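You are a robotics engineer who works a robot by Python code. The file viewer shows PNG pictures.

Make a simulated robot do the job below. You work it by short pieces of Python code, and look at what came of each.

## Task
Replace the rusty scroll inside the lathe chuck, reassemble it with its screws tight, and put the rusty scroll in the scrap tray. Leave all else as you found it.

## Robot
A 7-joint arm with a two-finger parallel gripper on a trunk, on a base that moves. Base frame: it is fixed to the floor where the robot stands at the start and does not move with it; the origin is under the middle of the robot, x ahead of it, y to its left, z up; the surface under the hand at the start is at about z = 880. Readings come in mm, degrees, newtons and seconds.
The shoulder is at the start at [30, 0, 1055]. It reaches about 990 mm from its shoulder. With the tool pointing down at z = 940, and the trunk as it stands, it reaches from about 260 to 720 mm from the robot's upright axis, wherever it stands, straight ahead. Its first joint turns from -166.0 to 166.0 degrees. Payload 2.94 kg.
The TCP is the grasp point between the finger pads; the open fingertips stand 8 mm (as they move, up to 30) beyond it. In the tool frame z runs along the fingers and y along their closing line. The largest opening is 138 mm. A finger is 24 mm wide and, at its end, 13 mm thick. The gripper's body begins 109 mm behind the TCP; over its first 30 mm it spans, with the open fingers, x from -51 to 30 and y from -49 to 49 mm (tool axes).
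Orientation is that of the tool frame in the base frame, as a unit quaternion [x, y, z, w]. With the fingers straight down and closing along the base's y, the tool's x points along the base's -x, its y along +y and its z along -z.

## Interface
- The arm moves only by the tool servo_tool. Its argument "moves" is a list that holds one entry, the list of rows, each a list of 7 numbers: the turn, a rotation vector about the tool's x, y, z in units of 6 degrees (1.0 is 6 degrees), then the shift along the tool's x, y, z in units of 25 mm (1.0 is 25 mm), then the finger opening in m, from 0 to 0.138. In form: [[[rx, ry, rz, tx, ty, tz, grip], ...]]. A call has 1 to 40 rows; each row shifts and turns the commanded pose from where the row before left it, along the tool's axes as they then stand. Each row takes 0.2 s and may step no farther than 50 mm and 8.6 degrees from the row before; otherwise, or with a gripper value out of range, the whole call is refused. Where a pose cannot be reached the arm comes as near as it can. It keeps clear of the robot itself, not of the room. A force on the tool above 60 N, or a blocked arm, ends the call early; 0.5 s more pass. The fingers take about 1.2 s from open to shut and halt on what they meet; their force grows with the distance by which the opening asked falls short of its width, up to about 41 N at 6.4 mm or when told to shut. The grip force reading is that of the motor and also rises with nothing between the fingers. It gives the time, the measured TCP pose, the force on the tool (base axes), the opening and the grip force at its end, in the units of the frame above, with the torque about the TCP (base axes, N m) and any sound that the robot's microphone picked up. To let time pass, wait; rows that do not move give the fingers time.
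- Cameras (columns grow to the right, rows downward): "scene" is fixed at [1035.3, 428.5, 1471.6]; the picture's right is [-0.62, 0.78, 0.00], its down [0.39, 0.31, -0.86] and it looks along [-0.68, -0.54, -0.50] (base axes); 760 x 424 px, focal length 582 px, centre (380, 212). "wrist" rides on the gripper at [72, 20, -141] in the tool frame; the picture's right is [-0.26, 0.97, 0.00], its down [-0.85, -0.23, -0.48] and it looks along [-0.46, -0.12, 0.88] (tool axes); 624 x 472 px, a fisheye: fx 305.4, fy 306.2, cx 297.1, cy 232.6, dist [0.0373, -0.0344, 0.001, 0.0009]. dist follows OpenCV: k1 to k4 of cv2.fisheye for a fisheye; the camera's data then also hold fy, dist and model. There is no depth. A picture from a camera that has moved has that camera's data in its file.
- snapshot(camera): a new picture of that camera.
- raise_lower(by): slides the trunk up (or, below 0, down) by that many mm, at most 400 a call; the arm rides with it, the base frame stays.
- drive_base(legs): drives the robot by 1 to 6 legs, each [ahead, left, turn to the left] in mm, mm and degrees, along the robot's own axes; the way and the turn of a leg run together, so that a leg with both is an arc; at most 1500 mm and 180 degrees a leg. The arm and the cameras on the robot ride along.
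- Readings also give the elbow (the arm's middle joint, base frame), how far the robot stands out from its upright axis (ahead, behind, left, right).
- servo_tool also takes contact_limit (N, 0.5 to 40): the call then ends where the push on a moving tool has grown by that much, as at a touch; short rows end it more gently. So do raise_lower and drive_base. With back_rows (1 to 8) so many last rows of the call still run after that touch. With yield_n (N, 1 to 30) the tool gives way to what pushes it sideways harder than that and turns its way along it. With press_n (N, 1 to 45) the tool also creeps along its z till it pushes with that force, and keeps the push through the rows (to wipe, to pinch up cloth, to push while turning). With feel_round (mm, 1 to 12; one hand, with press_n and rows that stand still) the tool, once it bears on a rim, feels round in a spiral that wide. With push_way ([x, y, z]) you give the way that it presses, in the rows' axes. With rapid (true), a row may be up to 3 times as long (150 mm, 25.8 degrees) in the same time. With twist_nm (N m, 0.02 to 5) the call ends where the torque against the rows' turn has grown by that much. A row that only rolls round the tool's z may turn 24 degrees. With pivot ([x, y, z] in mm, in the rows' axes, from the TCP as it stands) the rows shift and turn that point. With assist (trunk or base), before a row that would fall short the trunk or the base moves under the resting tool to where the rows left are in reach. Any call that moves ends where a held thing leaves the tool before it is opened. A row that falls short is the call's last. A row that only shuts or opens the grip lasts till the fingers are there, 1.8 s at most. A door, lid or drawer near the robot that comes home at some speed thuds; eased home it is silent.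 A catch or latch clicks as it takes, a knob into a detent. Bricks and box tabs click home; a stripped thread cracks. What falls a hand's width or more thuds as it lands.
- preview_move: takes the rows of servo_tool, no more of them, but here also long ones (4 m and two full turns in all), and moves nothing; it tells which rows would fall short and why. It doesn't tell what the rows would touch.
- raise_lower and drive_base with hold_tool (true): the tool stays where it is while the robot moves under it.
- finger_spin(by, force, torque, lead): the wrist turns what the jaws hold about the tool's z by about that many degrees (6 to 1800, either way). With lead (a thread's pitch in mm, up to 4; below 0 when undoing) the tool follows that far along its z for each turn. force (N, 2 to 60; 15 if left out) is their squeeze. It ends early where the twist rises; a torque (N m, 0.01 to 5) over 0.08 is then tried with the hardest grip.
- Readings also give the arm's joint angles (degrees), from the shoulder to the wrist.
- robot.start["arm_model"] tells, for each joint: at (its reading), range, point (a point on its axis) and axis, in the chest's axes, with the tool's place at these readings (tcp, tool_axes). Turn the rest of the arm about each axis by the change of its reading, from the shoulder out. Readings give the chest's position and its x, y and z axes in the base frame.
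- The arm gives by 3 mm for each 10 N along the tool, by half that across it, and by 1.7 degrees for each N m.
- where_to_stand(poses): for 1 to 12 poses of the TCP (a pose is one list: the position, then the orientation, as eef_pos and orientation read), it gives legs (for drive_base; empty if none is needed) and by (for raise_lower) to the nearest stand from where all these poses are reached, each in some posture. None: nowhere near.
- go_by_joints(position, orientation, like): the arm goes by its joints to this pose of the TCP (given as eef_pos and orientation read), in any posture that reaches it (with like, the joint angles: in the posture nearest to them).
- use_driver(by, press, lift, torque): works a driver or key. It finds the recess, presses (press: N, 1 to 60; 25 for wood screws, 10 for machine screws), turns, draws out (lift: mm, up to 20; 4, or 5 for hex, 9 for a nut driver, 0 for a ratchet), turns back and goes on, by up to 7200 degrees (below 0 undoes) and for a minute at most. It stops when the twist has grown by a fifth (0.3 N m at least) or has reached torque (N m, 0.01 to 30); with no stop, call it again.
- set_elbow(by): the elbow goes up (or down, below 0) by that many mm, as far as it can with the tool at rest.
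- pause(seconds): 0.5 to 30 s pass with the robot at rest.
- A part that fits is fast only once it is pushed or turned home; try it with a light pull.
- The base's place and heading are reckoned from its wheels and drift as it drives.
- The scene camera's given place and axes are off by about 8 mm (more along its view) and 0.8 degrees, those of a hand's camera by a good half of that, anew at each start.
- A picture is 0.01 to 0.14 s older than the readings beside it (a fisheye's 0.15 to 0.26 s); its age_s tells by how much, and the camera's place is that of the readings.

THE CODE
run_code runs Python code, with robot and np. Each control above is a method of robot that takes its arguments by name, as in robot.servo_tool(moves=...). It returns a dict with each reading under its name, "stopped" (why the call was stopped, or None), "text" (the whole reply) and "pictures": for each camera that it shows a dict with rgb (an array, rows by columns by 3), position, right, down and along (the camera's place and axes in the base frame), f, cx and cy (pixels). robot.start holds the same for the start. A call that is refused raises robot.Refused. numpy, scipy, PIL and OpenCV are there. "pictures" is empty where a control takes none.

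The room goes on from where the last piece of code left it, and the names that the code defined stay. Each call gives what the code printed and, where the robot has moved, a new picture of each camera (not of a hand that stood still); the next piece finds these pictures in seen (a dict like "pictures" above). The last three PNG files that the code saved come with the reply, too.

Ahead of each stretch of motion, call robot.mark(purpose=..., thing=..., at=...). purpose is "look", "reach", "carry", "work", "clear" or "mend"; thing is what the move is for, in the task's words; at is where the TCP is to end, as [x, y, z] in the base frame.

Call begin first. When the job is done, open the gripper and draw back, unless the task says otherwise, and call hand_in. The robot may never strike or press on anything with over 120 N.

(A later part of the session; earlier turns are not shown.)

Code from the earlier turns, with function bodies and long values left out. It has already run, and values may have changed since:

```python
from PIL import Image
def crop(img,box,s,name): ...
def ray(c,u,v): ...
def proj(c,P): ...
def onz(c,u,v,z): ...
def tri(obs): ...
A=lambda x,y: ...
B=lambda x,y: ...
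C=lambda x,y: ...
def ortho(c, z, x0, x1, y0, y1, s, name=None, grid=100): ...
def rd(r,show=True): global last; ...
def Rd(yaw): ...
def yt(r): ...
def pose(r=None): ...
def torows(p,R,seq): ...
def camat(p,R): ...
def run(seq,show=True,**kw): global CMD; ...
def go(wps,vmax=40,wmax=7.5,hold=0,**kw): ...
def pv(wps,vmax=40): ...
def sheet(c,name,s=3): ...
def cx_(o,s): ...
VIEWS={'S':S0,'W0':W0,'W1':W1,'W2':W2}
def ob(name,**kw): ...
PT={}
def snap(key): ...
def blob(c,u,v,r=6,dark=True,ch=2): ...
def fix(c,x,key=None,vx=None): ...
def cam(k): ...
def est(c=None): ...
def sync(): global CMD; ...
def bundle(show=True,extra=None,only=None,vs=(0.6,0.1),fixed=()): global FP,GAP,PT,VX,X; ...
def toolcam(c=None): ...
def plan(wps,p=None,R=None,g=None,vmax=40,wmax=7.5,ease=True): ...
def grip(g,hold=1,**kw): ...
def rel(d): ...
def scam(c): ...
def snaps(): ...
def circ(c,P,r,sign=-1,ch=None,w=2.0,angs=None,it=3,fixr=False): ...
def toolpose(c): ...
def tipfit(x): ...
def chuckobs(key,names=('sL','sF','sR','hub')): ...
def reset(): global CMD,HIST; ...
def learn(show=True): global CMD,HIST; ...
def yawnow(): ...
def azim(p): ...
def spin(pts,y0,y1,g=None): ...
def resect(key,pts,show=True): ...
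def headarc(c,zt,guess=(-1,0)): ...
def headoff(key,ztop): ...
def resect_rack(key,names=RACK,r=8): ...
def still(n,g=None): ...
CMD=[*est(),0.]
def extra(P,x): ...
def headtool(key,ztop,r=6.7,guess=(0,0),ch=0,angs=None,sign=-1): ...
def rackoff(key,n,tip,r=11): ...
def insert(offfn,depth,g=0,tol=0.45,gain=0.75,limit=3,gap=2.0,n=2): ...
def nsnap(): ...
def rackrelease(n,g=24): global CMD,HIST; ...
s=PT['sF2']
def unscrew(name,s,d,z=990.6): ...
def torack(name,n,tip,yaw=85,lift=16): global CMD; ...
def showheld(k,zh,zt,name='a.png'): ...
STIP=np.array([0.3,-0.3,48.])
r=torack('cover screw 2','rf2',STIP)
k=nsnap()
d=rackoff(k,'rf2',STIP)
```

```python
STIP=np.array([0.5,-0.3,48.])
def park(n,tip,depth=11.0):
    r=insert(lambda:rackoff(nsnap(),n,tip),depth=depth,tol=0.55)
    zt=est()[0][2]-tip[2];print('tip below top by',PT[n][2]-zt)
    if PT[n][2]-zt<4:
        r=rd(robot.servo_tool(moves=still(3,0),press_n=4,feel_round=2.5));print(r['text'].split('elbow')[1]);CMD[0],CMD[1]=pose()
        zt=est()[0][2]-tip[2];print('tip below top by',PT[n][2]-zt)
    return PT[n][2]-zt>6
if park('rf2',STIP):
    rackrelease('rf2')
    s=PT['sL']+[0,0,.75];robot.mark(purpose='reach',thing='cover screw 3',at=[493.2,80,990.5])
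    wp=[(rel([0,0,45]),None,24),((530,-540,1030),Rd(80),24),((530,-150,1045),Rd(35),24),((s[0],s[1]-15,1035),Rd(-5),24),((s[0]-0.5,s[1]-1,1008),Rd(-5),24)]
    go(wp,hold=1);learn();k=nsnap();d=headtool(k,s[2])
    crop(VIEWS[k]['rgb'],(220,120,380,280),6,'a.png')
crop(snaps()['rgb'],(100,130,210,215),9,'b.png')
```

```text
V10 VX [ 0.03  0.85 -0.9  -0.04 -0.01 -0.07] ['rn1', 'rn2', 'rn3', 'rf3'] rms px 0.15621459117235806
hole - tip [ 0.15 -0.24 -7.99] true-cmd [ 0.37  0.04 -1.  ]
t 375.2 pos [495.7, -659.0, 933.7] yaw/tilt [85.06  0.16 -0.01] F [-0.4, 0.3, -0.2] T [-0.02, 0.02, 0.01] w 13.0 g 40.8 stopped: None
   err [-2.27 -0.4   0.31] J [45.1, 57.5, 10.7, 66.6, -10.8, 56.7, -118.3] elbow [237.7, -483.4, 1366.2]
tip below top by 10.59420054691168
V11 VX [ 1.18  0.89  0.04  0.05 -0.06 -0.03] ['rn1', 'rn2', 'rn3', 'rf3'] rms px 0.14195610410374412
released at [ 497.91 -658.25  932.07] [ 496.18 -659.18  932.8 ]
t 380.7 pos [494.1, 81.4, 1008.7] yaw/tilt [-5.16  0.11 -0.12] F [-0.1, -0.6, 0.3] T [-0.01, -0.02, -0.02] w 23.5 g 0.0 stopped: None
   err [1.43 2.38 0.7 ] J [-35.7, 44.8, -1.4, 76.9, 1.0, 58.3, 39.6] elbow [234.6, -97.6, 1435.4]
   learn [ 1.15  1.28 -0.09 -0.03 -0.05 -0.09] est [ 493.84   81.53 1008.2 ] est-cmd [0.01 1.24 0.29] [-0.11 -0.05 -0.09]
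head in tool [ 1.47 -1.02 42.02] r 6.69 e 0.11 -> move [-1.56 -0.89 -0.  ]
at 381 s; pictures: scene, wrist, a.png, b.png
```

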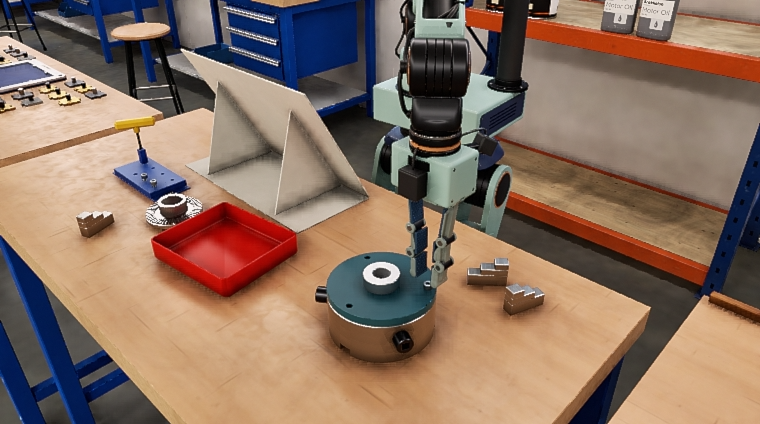

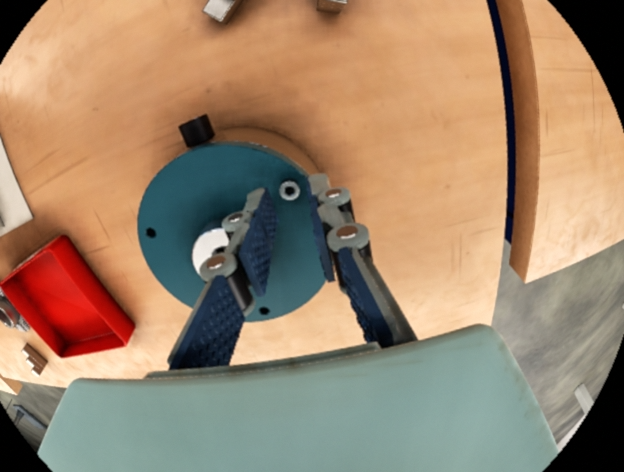

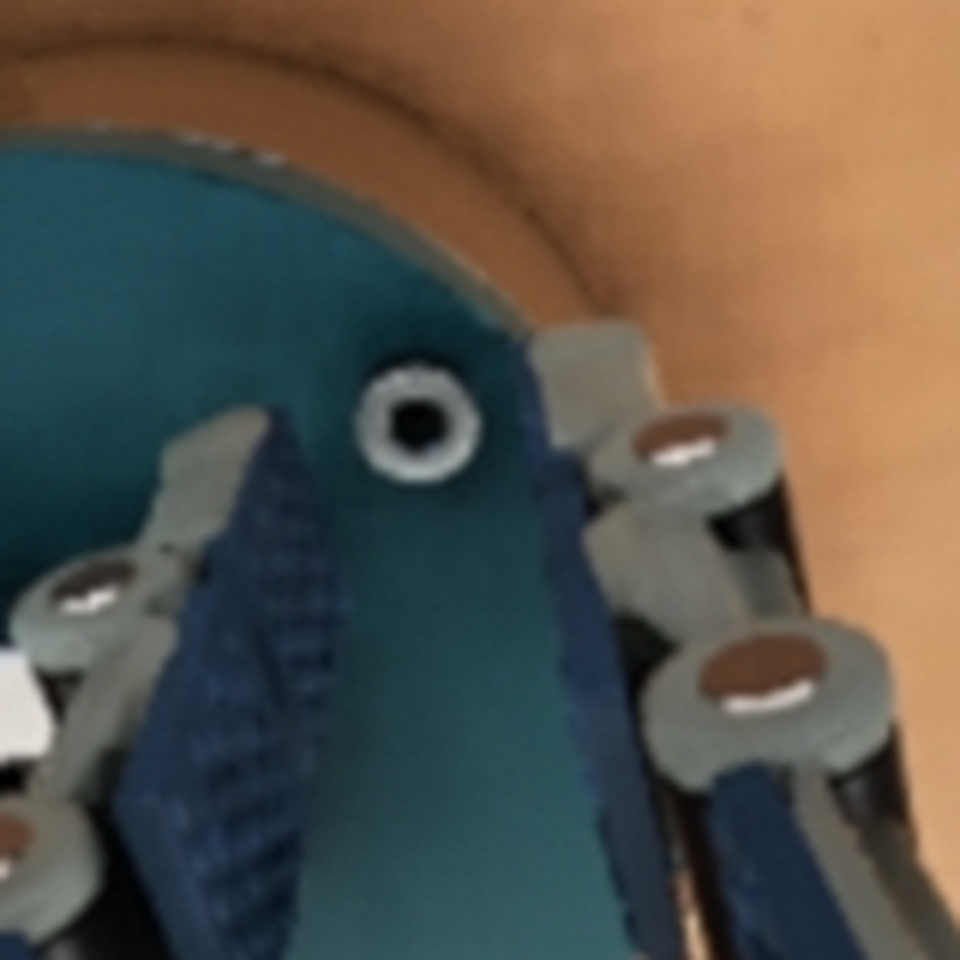

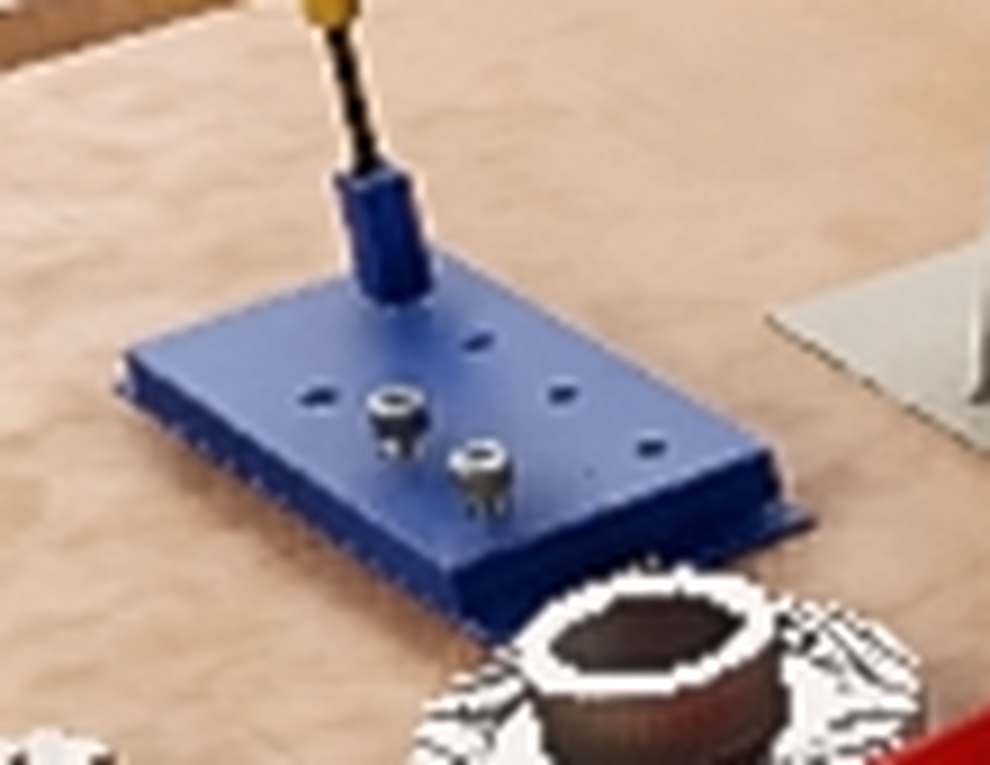

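```python
r=unscrew('cover screw 3',s,d,z=990.2)
if not r['stopped']:
    r=rd(robot.finger_spin(by=-900,force=15,lead=-1.25));print(r['text'].split('chest axes')[1])
k=nsnap();crop(VIEWS[k]['rgb'],(220,120,380,280),6,'a.png');crop(snaps()['rgb'],(390,230,470,320),9,'b.png')
```

```text
t 381.8 pos [492.8, 79.1, 991.0] yaw/tilt [-5.04  0.11 -0.01] F [-0.3, 0.3, -0.1] T [0.05, 0.0, 0.01] w 23.5 g 0.0 stopped: None
   err [ 0.14 -0.53  0.8 ] J [-35.5, 45.8, -1.3, 78.3, 1.1, 55.8, 39.3] elbow [239.0, -98.9, 1427.4]
head in tool [-0.02  0.97 24.97] r 6.69 e 0.11 -> move [ 0.11  0.97 -0.  ]
t 451.4 pos [492.3, 79.0, 993.6] yaw/tilt [-144.83    0.53   -0.91] F [0.0, 0.0, -1.4] T [-0.01, -0.01, 0.0] w 19.4 g 0.0 stopped: None
: [[1.0, 0.0022, 0.0], [-0.0022, 1.0, 0.0], [0.0, 0.0, 1.0]]
fingers rolled: -1120.0
strokes: 7
t 466.6 pos [491.9, 80.5, 999.1] yaw/tilt [-144.83    0.64   -0.88] F [0.4, 0.7, -0.8] T [0.0, 0.0, -0.01] w 12.8 g 40.9 stopped: it has come off its thread and is still held
: [[1.0, 0.0022, 0.0], [-0.0022, 1.0, 0.0], [0.0, 0.0, 1.0]]
fingers rolled: -180.0
strokes: 2
stopped: it has come off its thread and is still held
at 467 s; pictures: scene, wrist, a.png, b.png
```

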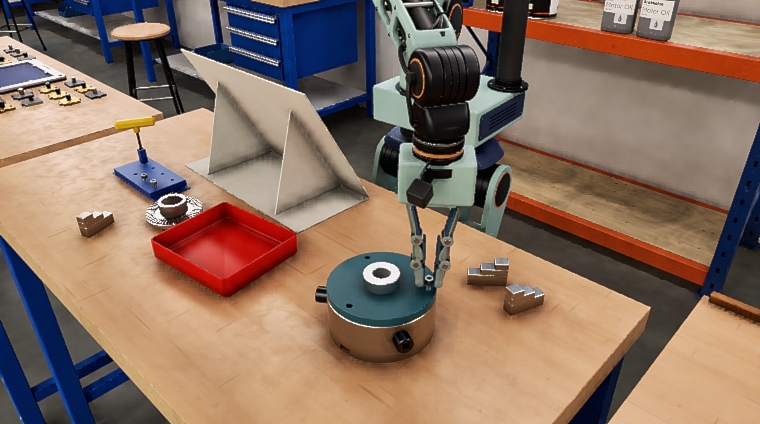

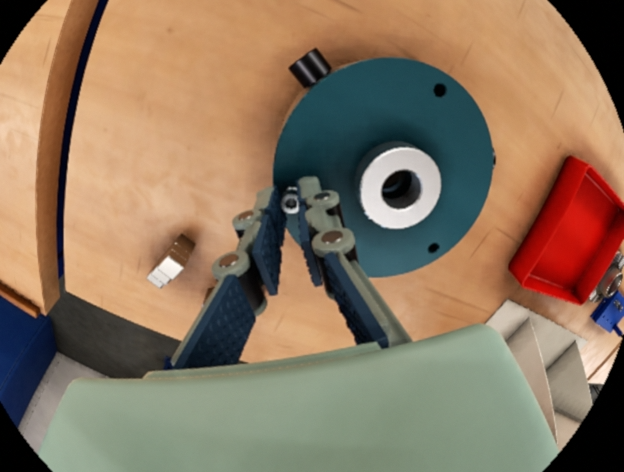

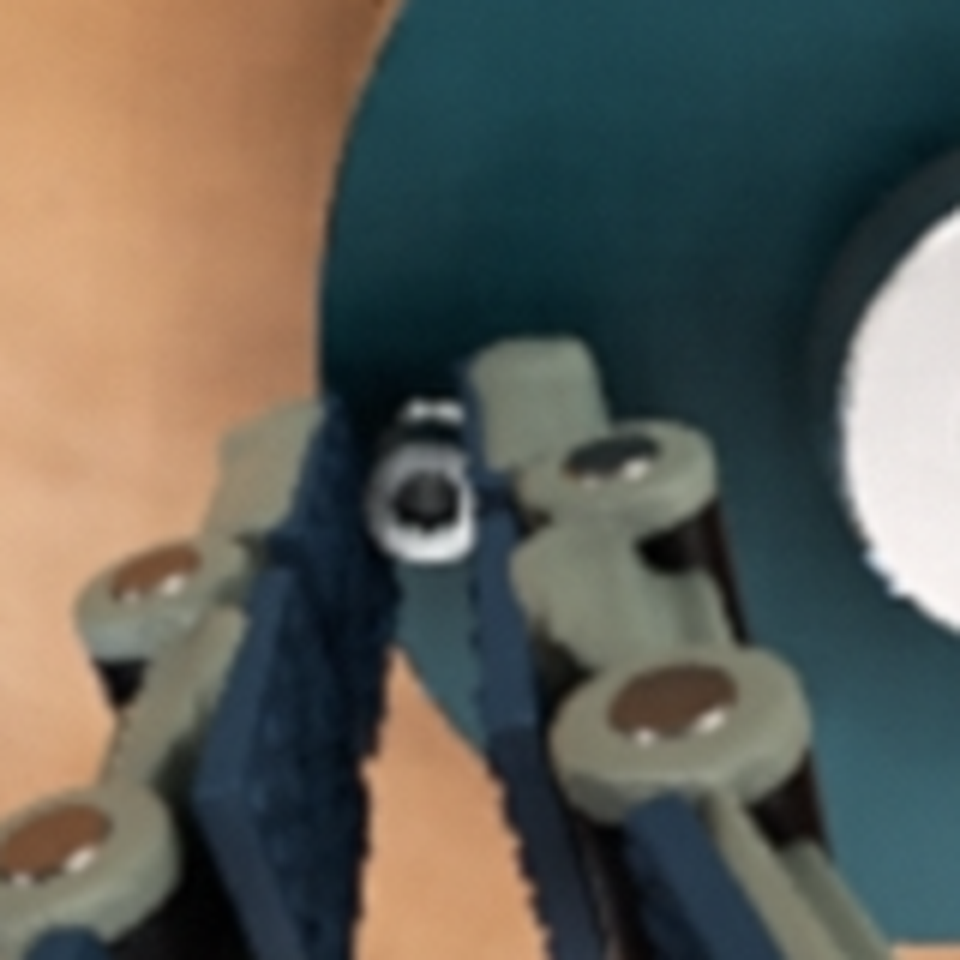

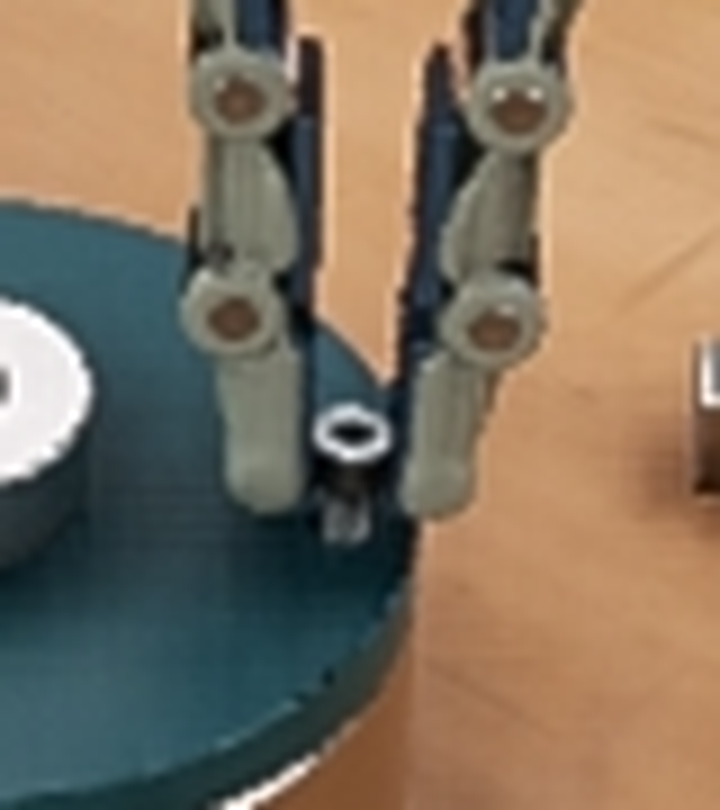

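```python
def torack(name,n,tip,yaw=85,lift=16,y0=None,wmax=7.5):
    global CMD
    CMD[2]=0.;reset();h=PT[n];tgt=np.array([h[0],h[1]+1,h[2]+9])-Rd(yaw).apply(tip)
    robot.mark(purpose='carry',thing=name+' to the rack',at=[round(float(h[0]),1),round(float(h[1]),1),931])
    up=CMD[0]+np.array([0,0,lift]);y0=yawnow()%360 if y0 is None else y0
    seq=plan([(up,None,0)],vmax=9,ease=False)
    c0=CMD;CMD=[up,CMD[1],0]
    wp=spin([(up[0],up[1]-12,1040),(max(525,(up[0]+510)/2),-200,1050),(525,-480,1030),(tgt[0]+8,tgt[1]+30,1005)],y0,yaw,0)+[((tgt[0],tgt[1]+3,tgt[2]+25),Rd(yaw),0),(tgt,Rd(yaw),0)];CMD=c0
    seq+=plan(wp,p=up,R=CMD[1],wmax=wmax);seq+=[seq[-1]]*1
    r=run(seq,**({'rapid':True} if wmax>8.5 else {}))
    if not r['stopped']: learn()
    return r
STIP=np.array([0.8,-0.3,48.5])
r=torack('cover screw 3','rf3',STIP,yaw=-95,wmax=15);k=nsnap();showheld(k,24,48.5);d=rackoff(k,'rf3',STIP)
```

```text
t 472.2 pos [494.5, -701.8, 953.1] yaw/tilt [-94.94   0.15  -0.33] F [0.1, 0.5, -0.5] T [-0.01, 0.02, 0.0] w 12.8 g 40.6 stopped: None
   err [-1.05 -0.86  0.21] J [31.9, 62.0, -22.9, 57.1, 22.2, 64.4, 42.0] elbow [283.7, -444.3, 1346.0]
   learn [-1.23 -0.61  0.35 -0.06 -0.04 -0.07] est [ 493.94 -702.1   952.72] est-cmd [-0.38 -0.55 -0.52] [-0.33 -0.06  0.14]
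V15 VX [ 1.12  0.5  -0.23  0.08 -0.09  0.06] ['rn1', 'rn2', 'rn3'] rms px 0.0562781892655297
hole - tip [ 0.72  0.28 -8.17] true-cmd [ 0.4  -0.35 -1.17]
at 472 s; pictures: scene, wrist, a.png
```

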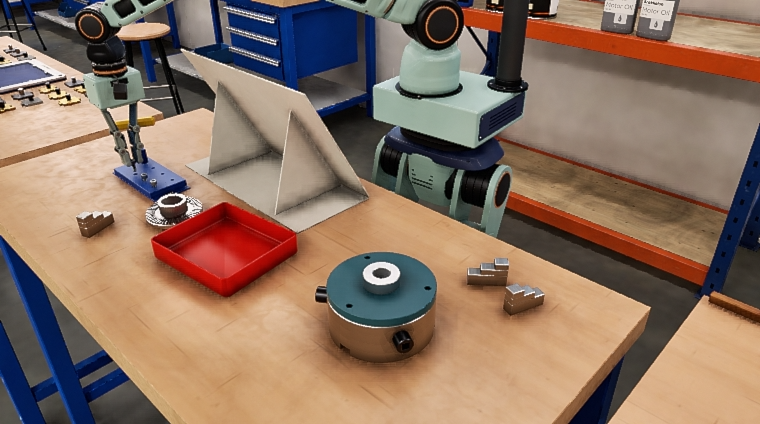

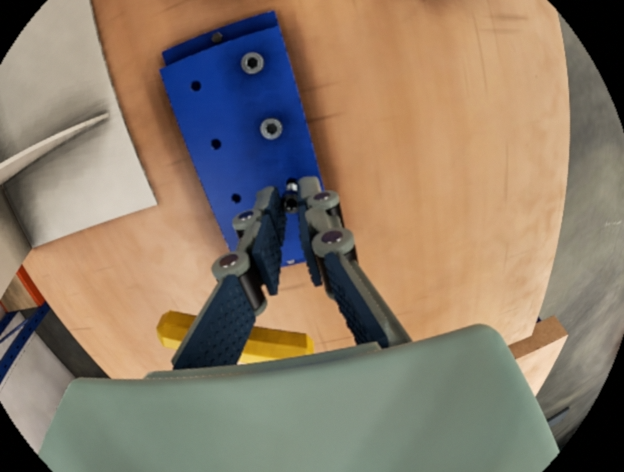

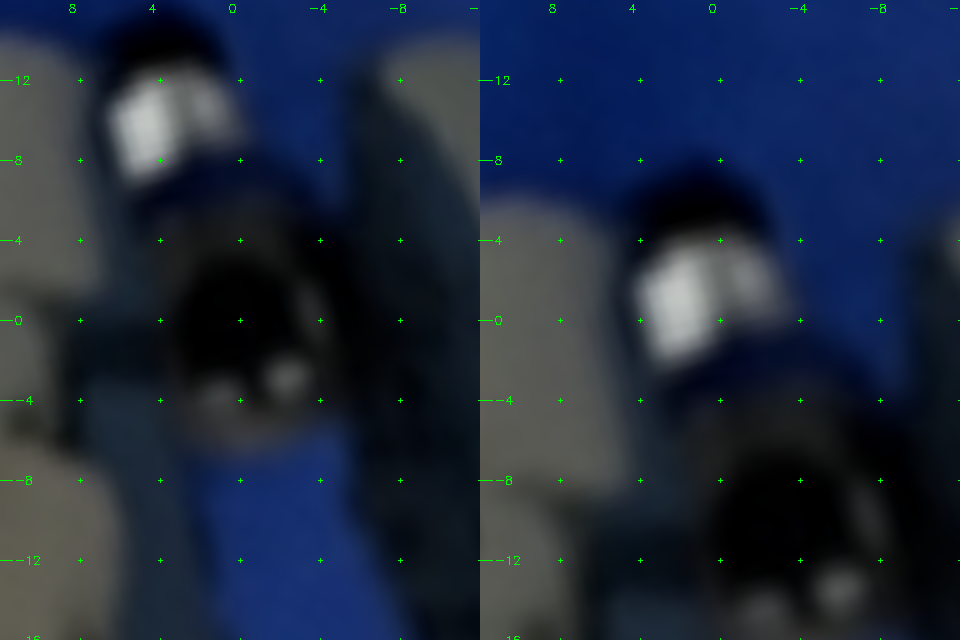

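```python
STIP=np.array([0.6,0.1,48.5])
if park('rf3',STIP):
    rackrelease('rf3')
    s=PT['hub'];robot.mark(purpose='reach',thing='chuck cover',at=[524.8,20.2,991.5])
    wp=[(rel([0,0,30]),None,24),((510,-640,1010),Rd(-93),24),((530,-480,1035),Rd(-85),24),((530,-150,1045),Rd(-55),72),((s[0],s[1]-12,1035),Rd(-44),72),((s[0]-0.5,s[1]-1,1012),Rd(-44),72)]
    go(wp,hold=1);learn();k=nsnap();d=headtool(k,s[2],r=27.05,ch=None,angs=np.r_[-50:50:4,130:230:4])
    crop(VIEWS[k]['rgb'],(140,20,460,320),4,'a.png');KCOV=k
crop(snaps()['rgb'],(100,130,210,215),9,'b.png')
```

```text
V16 VX [ 1.13  0.5  -0.21  0.08 -0.09  0.06] ['rn1', 'rn2', 'rn3'] rms px 0.05468331218161439
hole - tip [ 0.33  0.51 -8.19] true-cmd [ 0.4  -0.35 -1.16]
V17 VX [ 0.56  0.73 -1.36  0.11 -0.08 -0.01] ['rn1', 'rn2', 'rn3'] rms px 0.08988861182990009
hole - tip [-0.71 -1.16 -4.31] true-cmd [ 1.29  0.6  -1.32]
V18 VX [ 0.98  0.51  0.4   0.06 -0.06  0.09] ['rn1', 'rn2', 'rn3'] rms px 0.06758469478703948
hole - tip [ 0.24 -0.2  -2.07] true-cmd [ 0.87  0.58 -1.26]
t 475.3 pos [494.6, -701.1, 932.5] yaw/tilt [-95.11   0.08  -0.08] F [1.5, -0.5, -0.2] T [-0.06, -0.01, 0.0] w 12.8 g 40.6 stopped: None
   err [ 0.56  0.94 -1.65] J [32.1, 63.6, -22.4, 57.2, 22.6, 62.8, 42.1] elbow [283.9, -447.8, 1334.8]
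tip below top by 11.244618429347724
V19 VX [-1.33 -0.21 -4.7   0.02  0.04 -0.11] ['rn1', 'rn2', 'rn3'] rms px 1.1176765383195535
released at [ 492.21 -701.47  928.12] [ 494.12 -701.18  932.65]
t 480.6 pos [524.8, 17.8, 1013.7] yaw/tilt [-44.05  -0.15  -0.06] F [0.0, -0.4, 0.3] T [-0.04, 0.0, 0.01] w 71.5 g 0.0 stopped: None
   err [ 0.53 -1.44  1.7 ] J [-33.3, 43.9, -8.4, 78.4, 6.9, 58.5, 67.8] elbow [240.7, -113.4, 1437.4]
   learn [ 0.53 -0.58  0.74  0.04  0.09 -0.03] est [ 524.77   18.14 1013.05] est-cmd [-0.03 -0.51  0.3 ] [-0.14  0.1  -0.04]
head in tool [ 1.78  0.74 38.47] r 27.07 e 0.15 -> move [-0.77  1.77  0.  ]
at 481 s; pictures: scene, wrist, a.png, b.png
```

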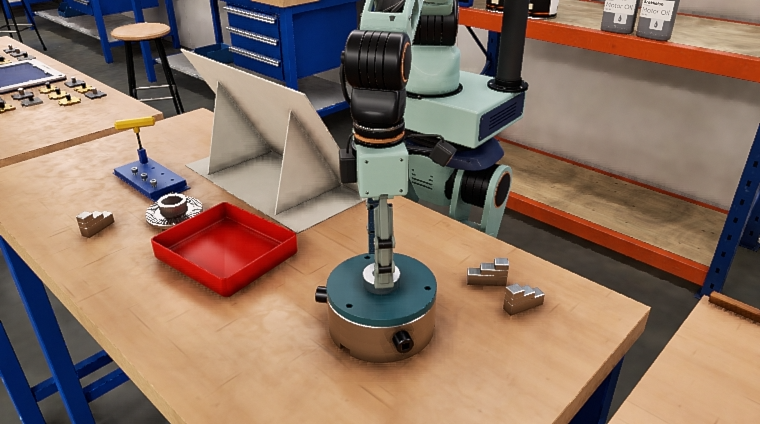

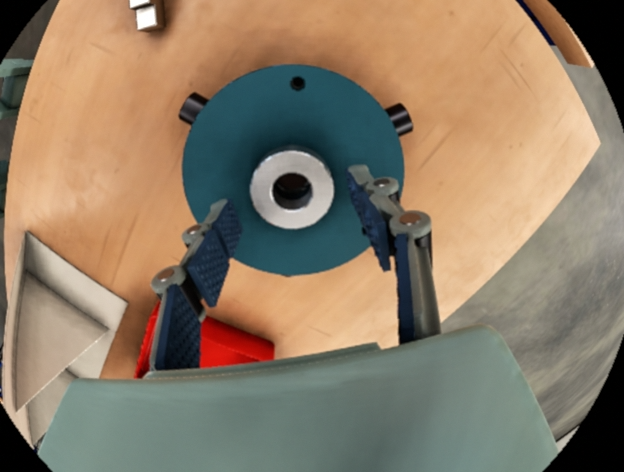

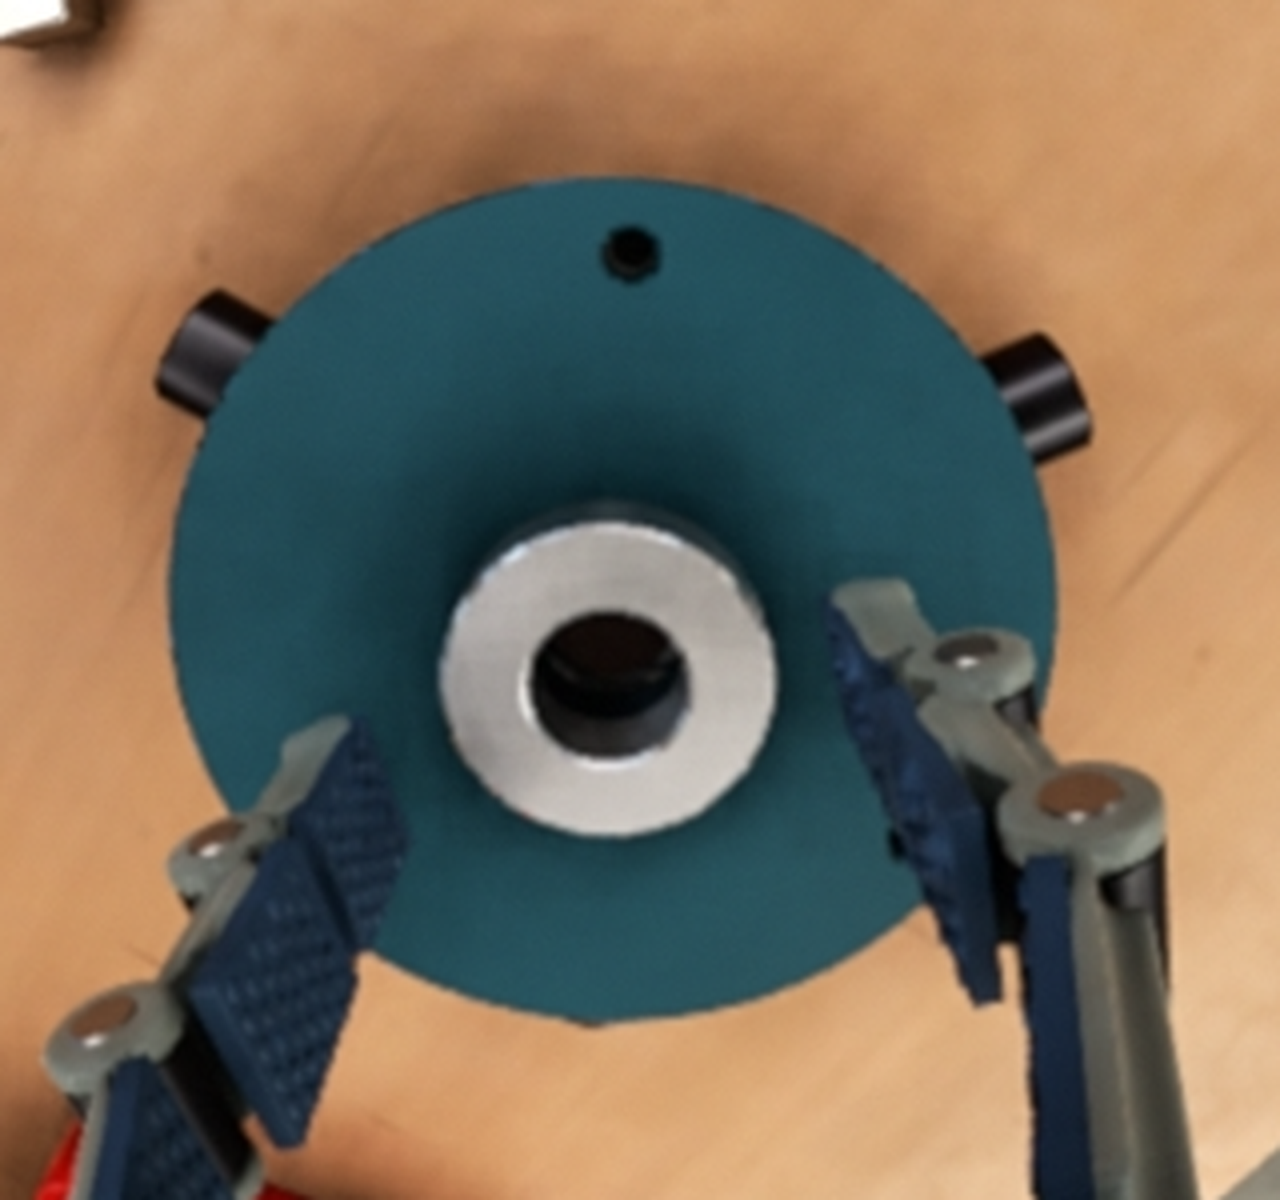

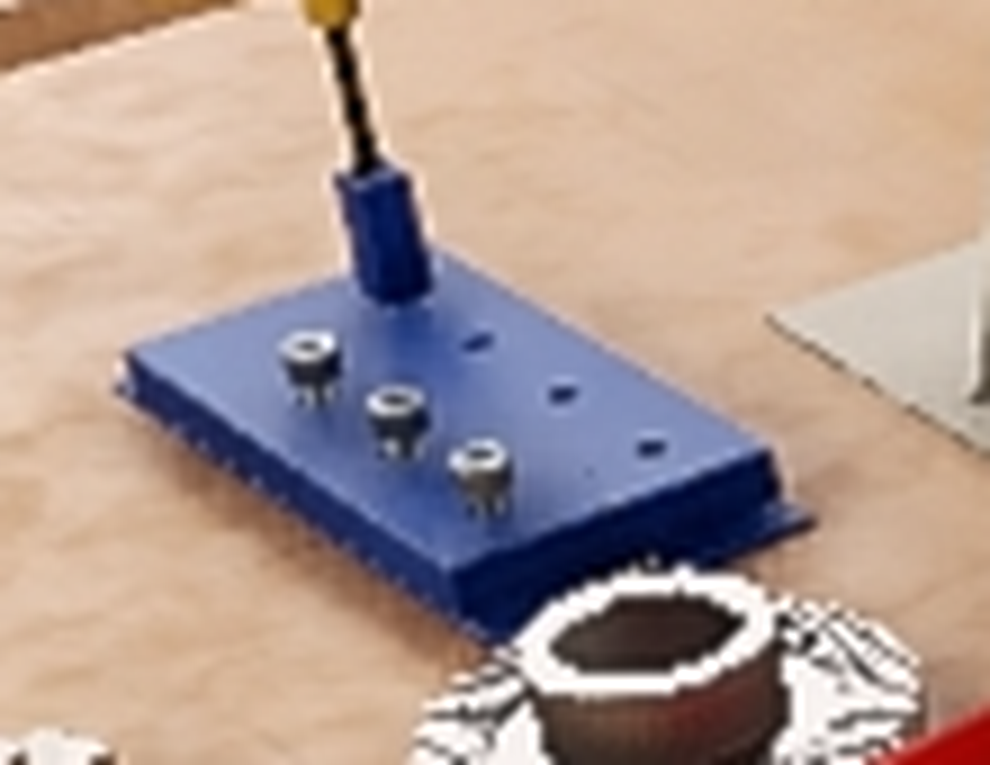

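```python
go([(np.r_[CMD[0][:2]+0.8*d[:2],990.5],None,72)],vmax=12,hold=1);k=nsnap();d=headtool(k,PT['hub'][2],r=27.05,ch=None,angs=np.r_[-50:50:4,130:230:4])
if np.hypot(*d[:2])>1.2: go([(rel(0.7*d),None,72)])
grip(0);KCOV0=nsnap();COVPOSE=est();print(COVPOSE[0]);SCOV0=snaps()
robot.mark(purpose='carry',thing='chuck cover',at=[312,-105,925])
r=go([(rel([0,0,12]),None,0)],vmax=3,contact_limit=30,hold=2)
k=nsnap();crop(VIEWS[KCOV0]['rgb'],(140,20,460,320),4,'a.png');crop(snaps()['rgb'],(300,220,460,370),7,'b.png')
```

```text
t 481.5 pos [524.7, 19.7, 989.1] yaw/tilt [-44.05  -0.11   0.04] F [-0.3, -0.3, 1.0] T [-0.01, 0.03, -0.02] w 71.5 g 0.1 stopped: None
   err [ 0.51 -0.37 -1.4 ] J [-33.4, 45.5, -8.2, 79.3, 7.2, 55.8, 67.8] elbow [244.4, -109.4, 1433.5]
head in tool [ 0.79  0.7  15.54] r 26.58 e 0.14 -> move [-0.08  1.05  0.  ]
t 482.9 pos [524.8, 19.7, 989.1] yaw/tilt [-44.05  -0.11   0.04] F [1.3, 1.6, 0.3] T [-0.01, 0.07, -0.01] w 53.7 g 40.6 stopped: None
   err [ 0.61 -0.37 -1.4 ] J [-33.4, 45.5, -8.2, 79.4, 7.2, 55.7, 67.8] elbow [244.4, -109.4, 1433.5]
[523.69  19.77 990.12]
t 484.5 pos [525.2, 19.0, 1003.6] yaw/tilt [-44.05  -0.21   0.09] F [0.1, -0.2, -8.2] T [-0.02, -0.01, -0.03] w 53.7 g 40.2 stopped: None
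   err [ 1.01 -1.07  1.1 ] J [-33.3, 44.5, -8.3, 78.7, 7.1, 57.3, 67.8] elbow [241.2, -111.1, 1437.9]
at 485 s; pictures: scene, wrist, a.png, b.png
```

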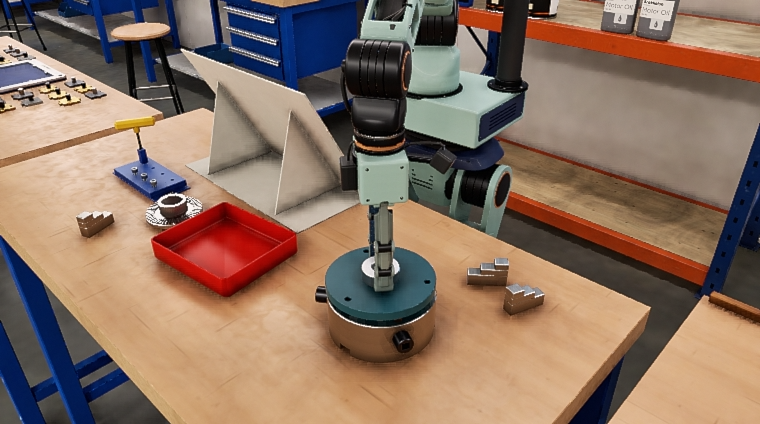

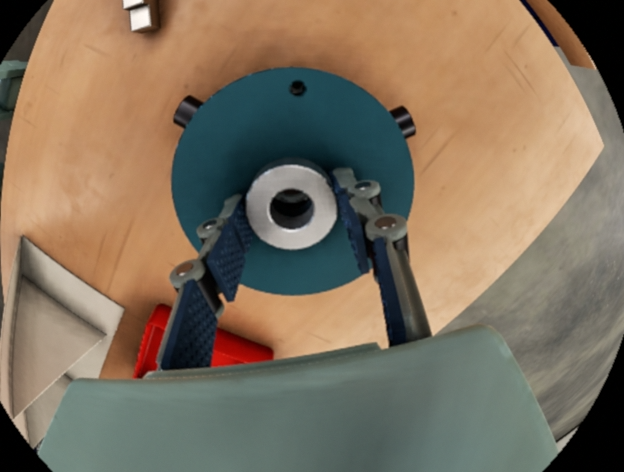

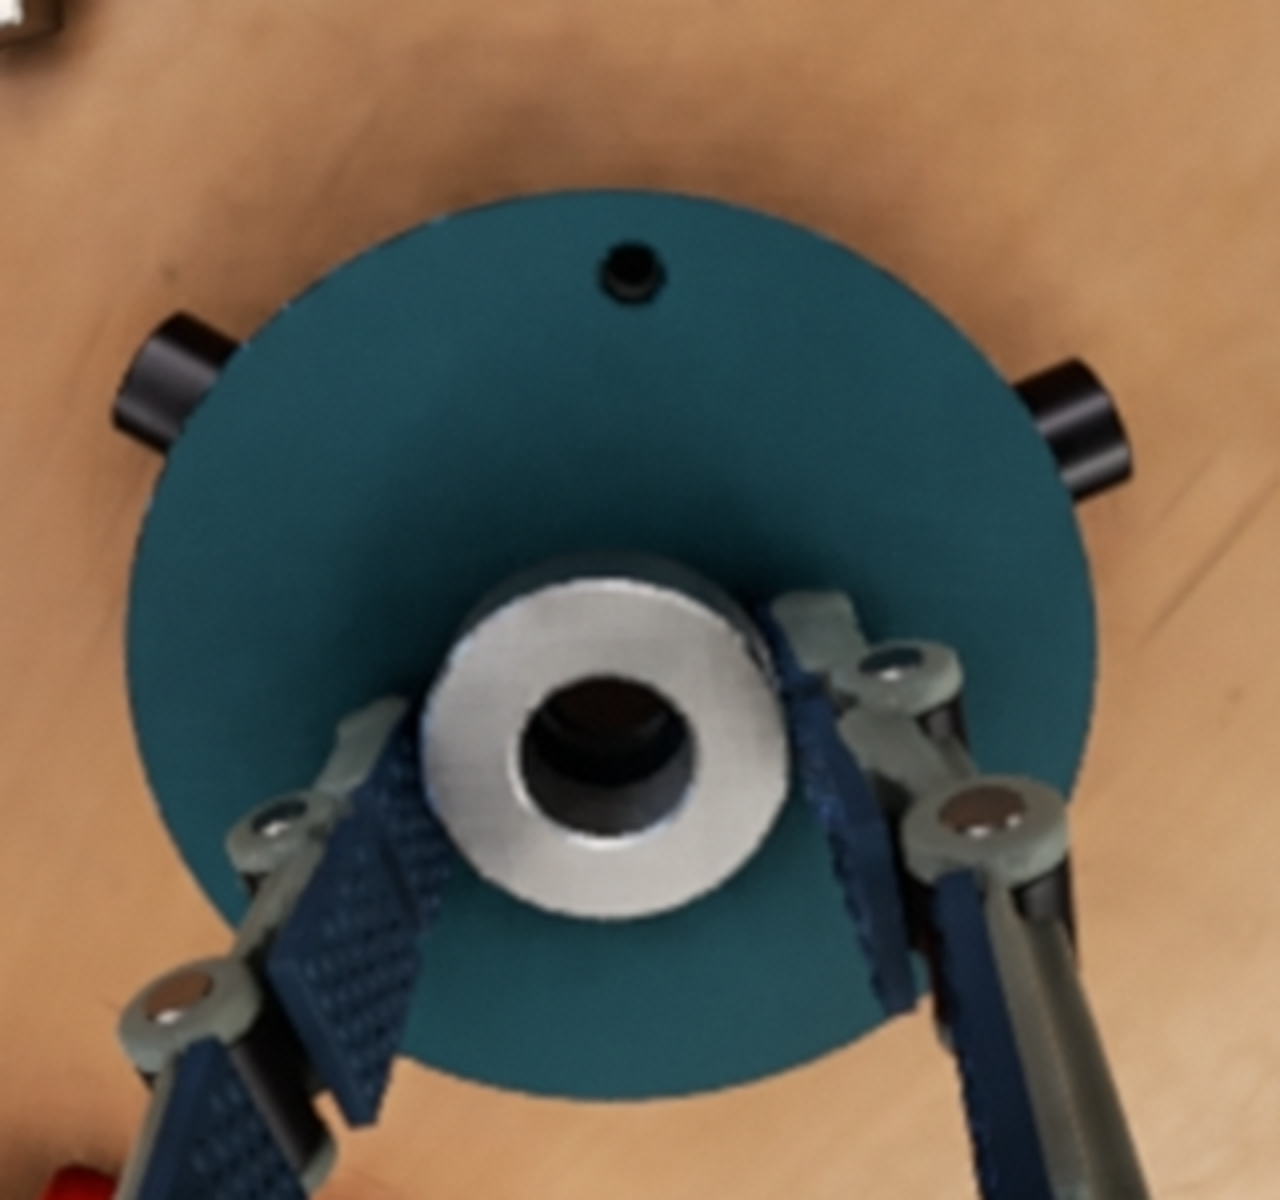

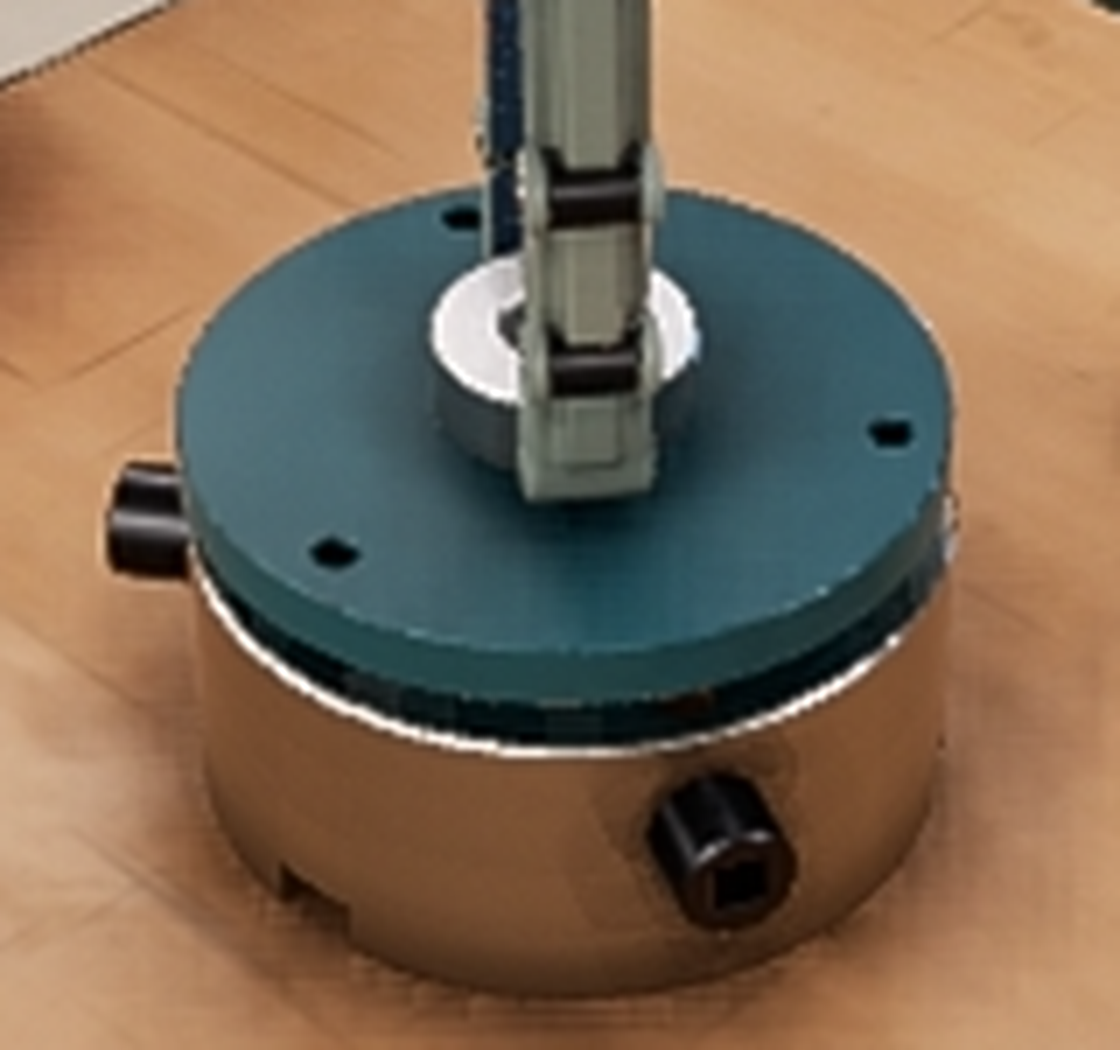

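```python
wp=[(rel([0,0,28]),None,0),((470,-15,1040),None,0),((335,-95,1020),None,0),((312,-105,985),None,0),((312,-105,950),None,0)]
go(wp,vmax=30,hold=1);k=nsnap();S=snaps();crop(S['rgb'],(300,170,480,370),6,'b.png');crop(VIEWS[k]['rgb'],(300,0,624,300),4,'a.png')
r=go([((312,-105,916),None,0)],vmax=5,contact_limit=6)
```

```text
t 487.5 pos [314.4, -102.3, 951.8] yaw/tilt [-44.05  -0.21   0.09] F [0.2, -0.4, -8.1] T [0.02, 0.02, 0.01] w 53.7 g 40.3 stopped: None
   err [2.4 2.7 1.8] J [-34.1, 21.7, -8.0, 133.2, 7.1, 25.6, 64.4] elbow [145.7, -171.3, 1526.2]
t 489.6 pos [313.0, -104.1, 925.8] yaw/tilt [-44.05  -0.21   0.09] F [-0.6, 0.5, -8.3] T [-0.02, 0.01, -0.02] w 53.7 g 40.6 stopped: stopped in row 8: the force on the tool changed by as much as was asked; the commanded pose now lies on the row's line, as far along as the tool got
time: 489.6
eef_pos: [313.0, -104.1, 925.8]
orientation: [0.375, 0.927, 0.0, -0.002]
contact_force: [-0.6, 0.5, -8.3]
ft_torque: [-0.02, 0.01, -0.02]
width: 53.7
grip_force: 40.6
joint angles: [-32.7, 26.0, -6.7, 133.6, 8.6, 20.9, 62.9]
elbow: [167.5, -161.4, 1513.9]
joints allow a turn about the tool's z of: [160.0, -310.0]
trunk travel left (down, up): [-424.0, 29.0]
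robot x, y, heading: [-25.4, -257.0, 0.2]
stands out: [391.0, 283.0, 283.0, 283.0]
chest position: [-21.9, -259.7, 1203.8]
chest axes: [[1.0, 0.0022, -0.0005], [-0.0022, 1.0, -0.0002], [0.0005, 0.0002, 1.0]]
stopped in row 8: the force on the tool changed by as much as was asked; the commanded pose now lies on the row's line, as far along as the tool got
at 490 s; pictures: scene, wrist, b.png, a.png
```

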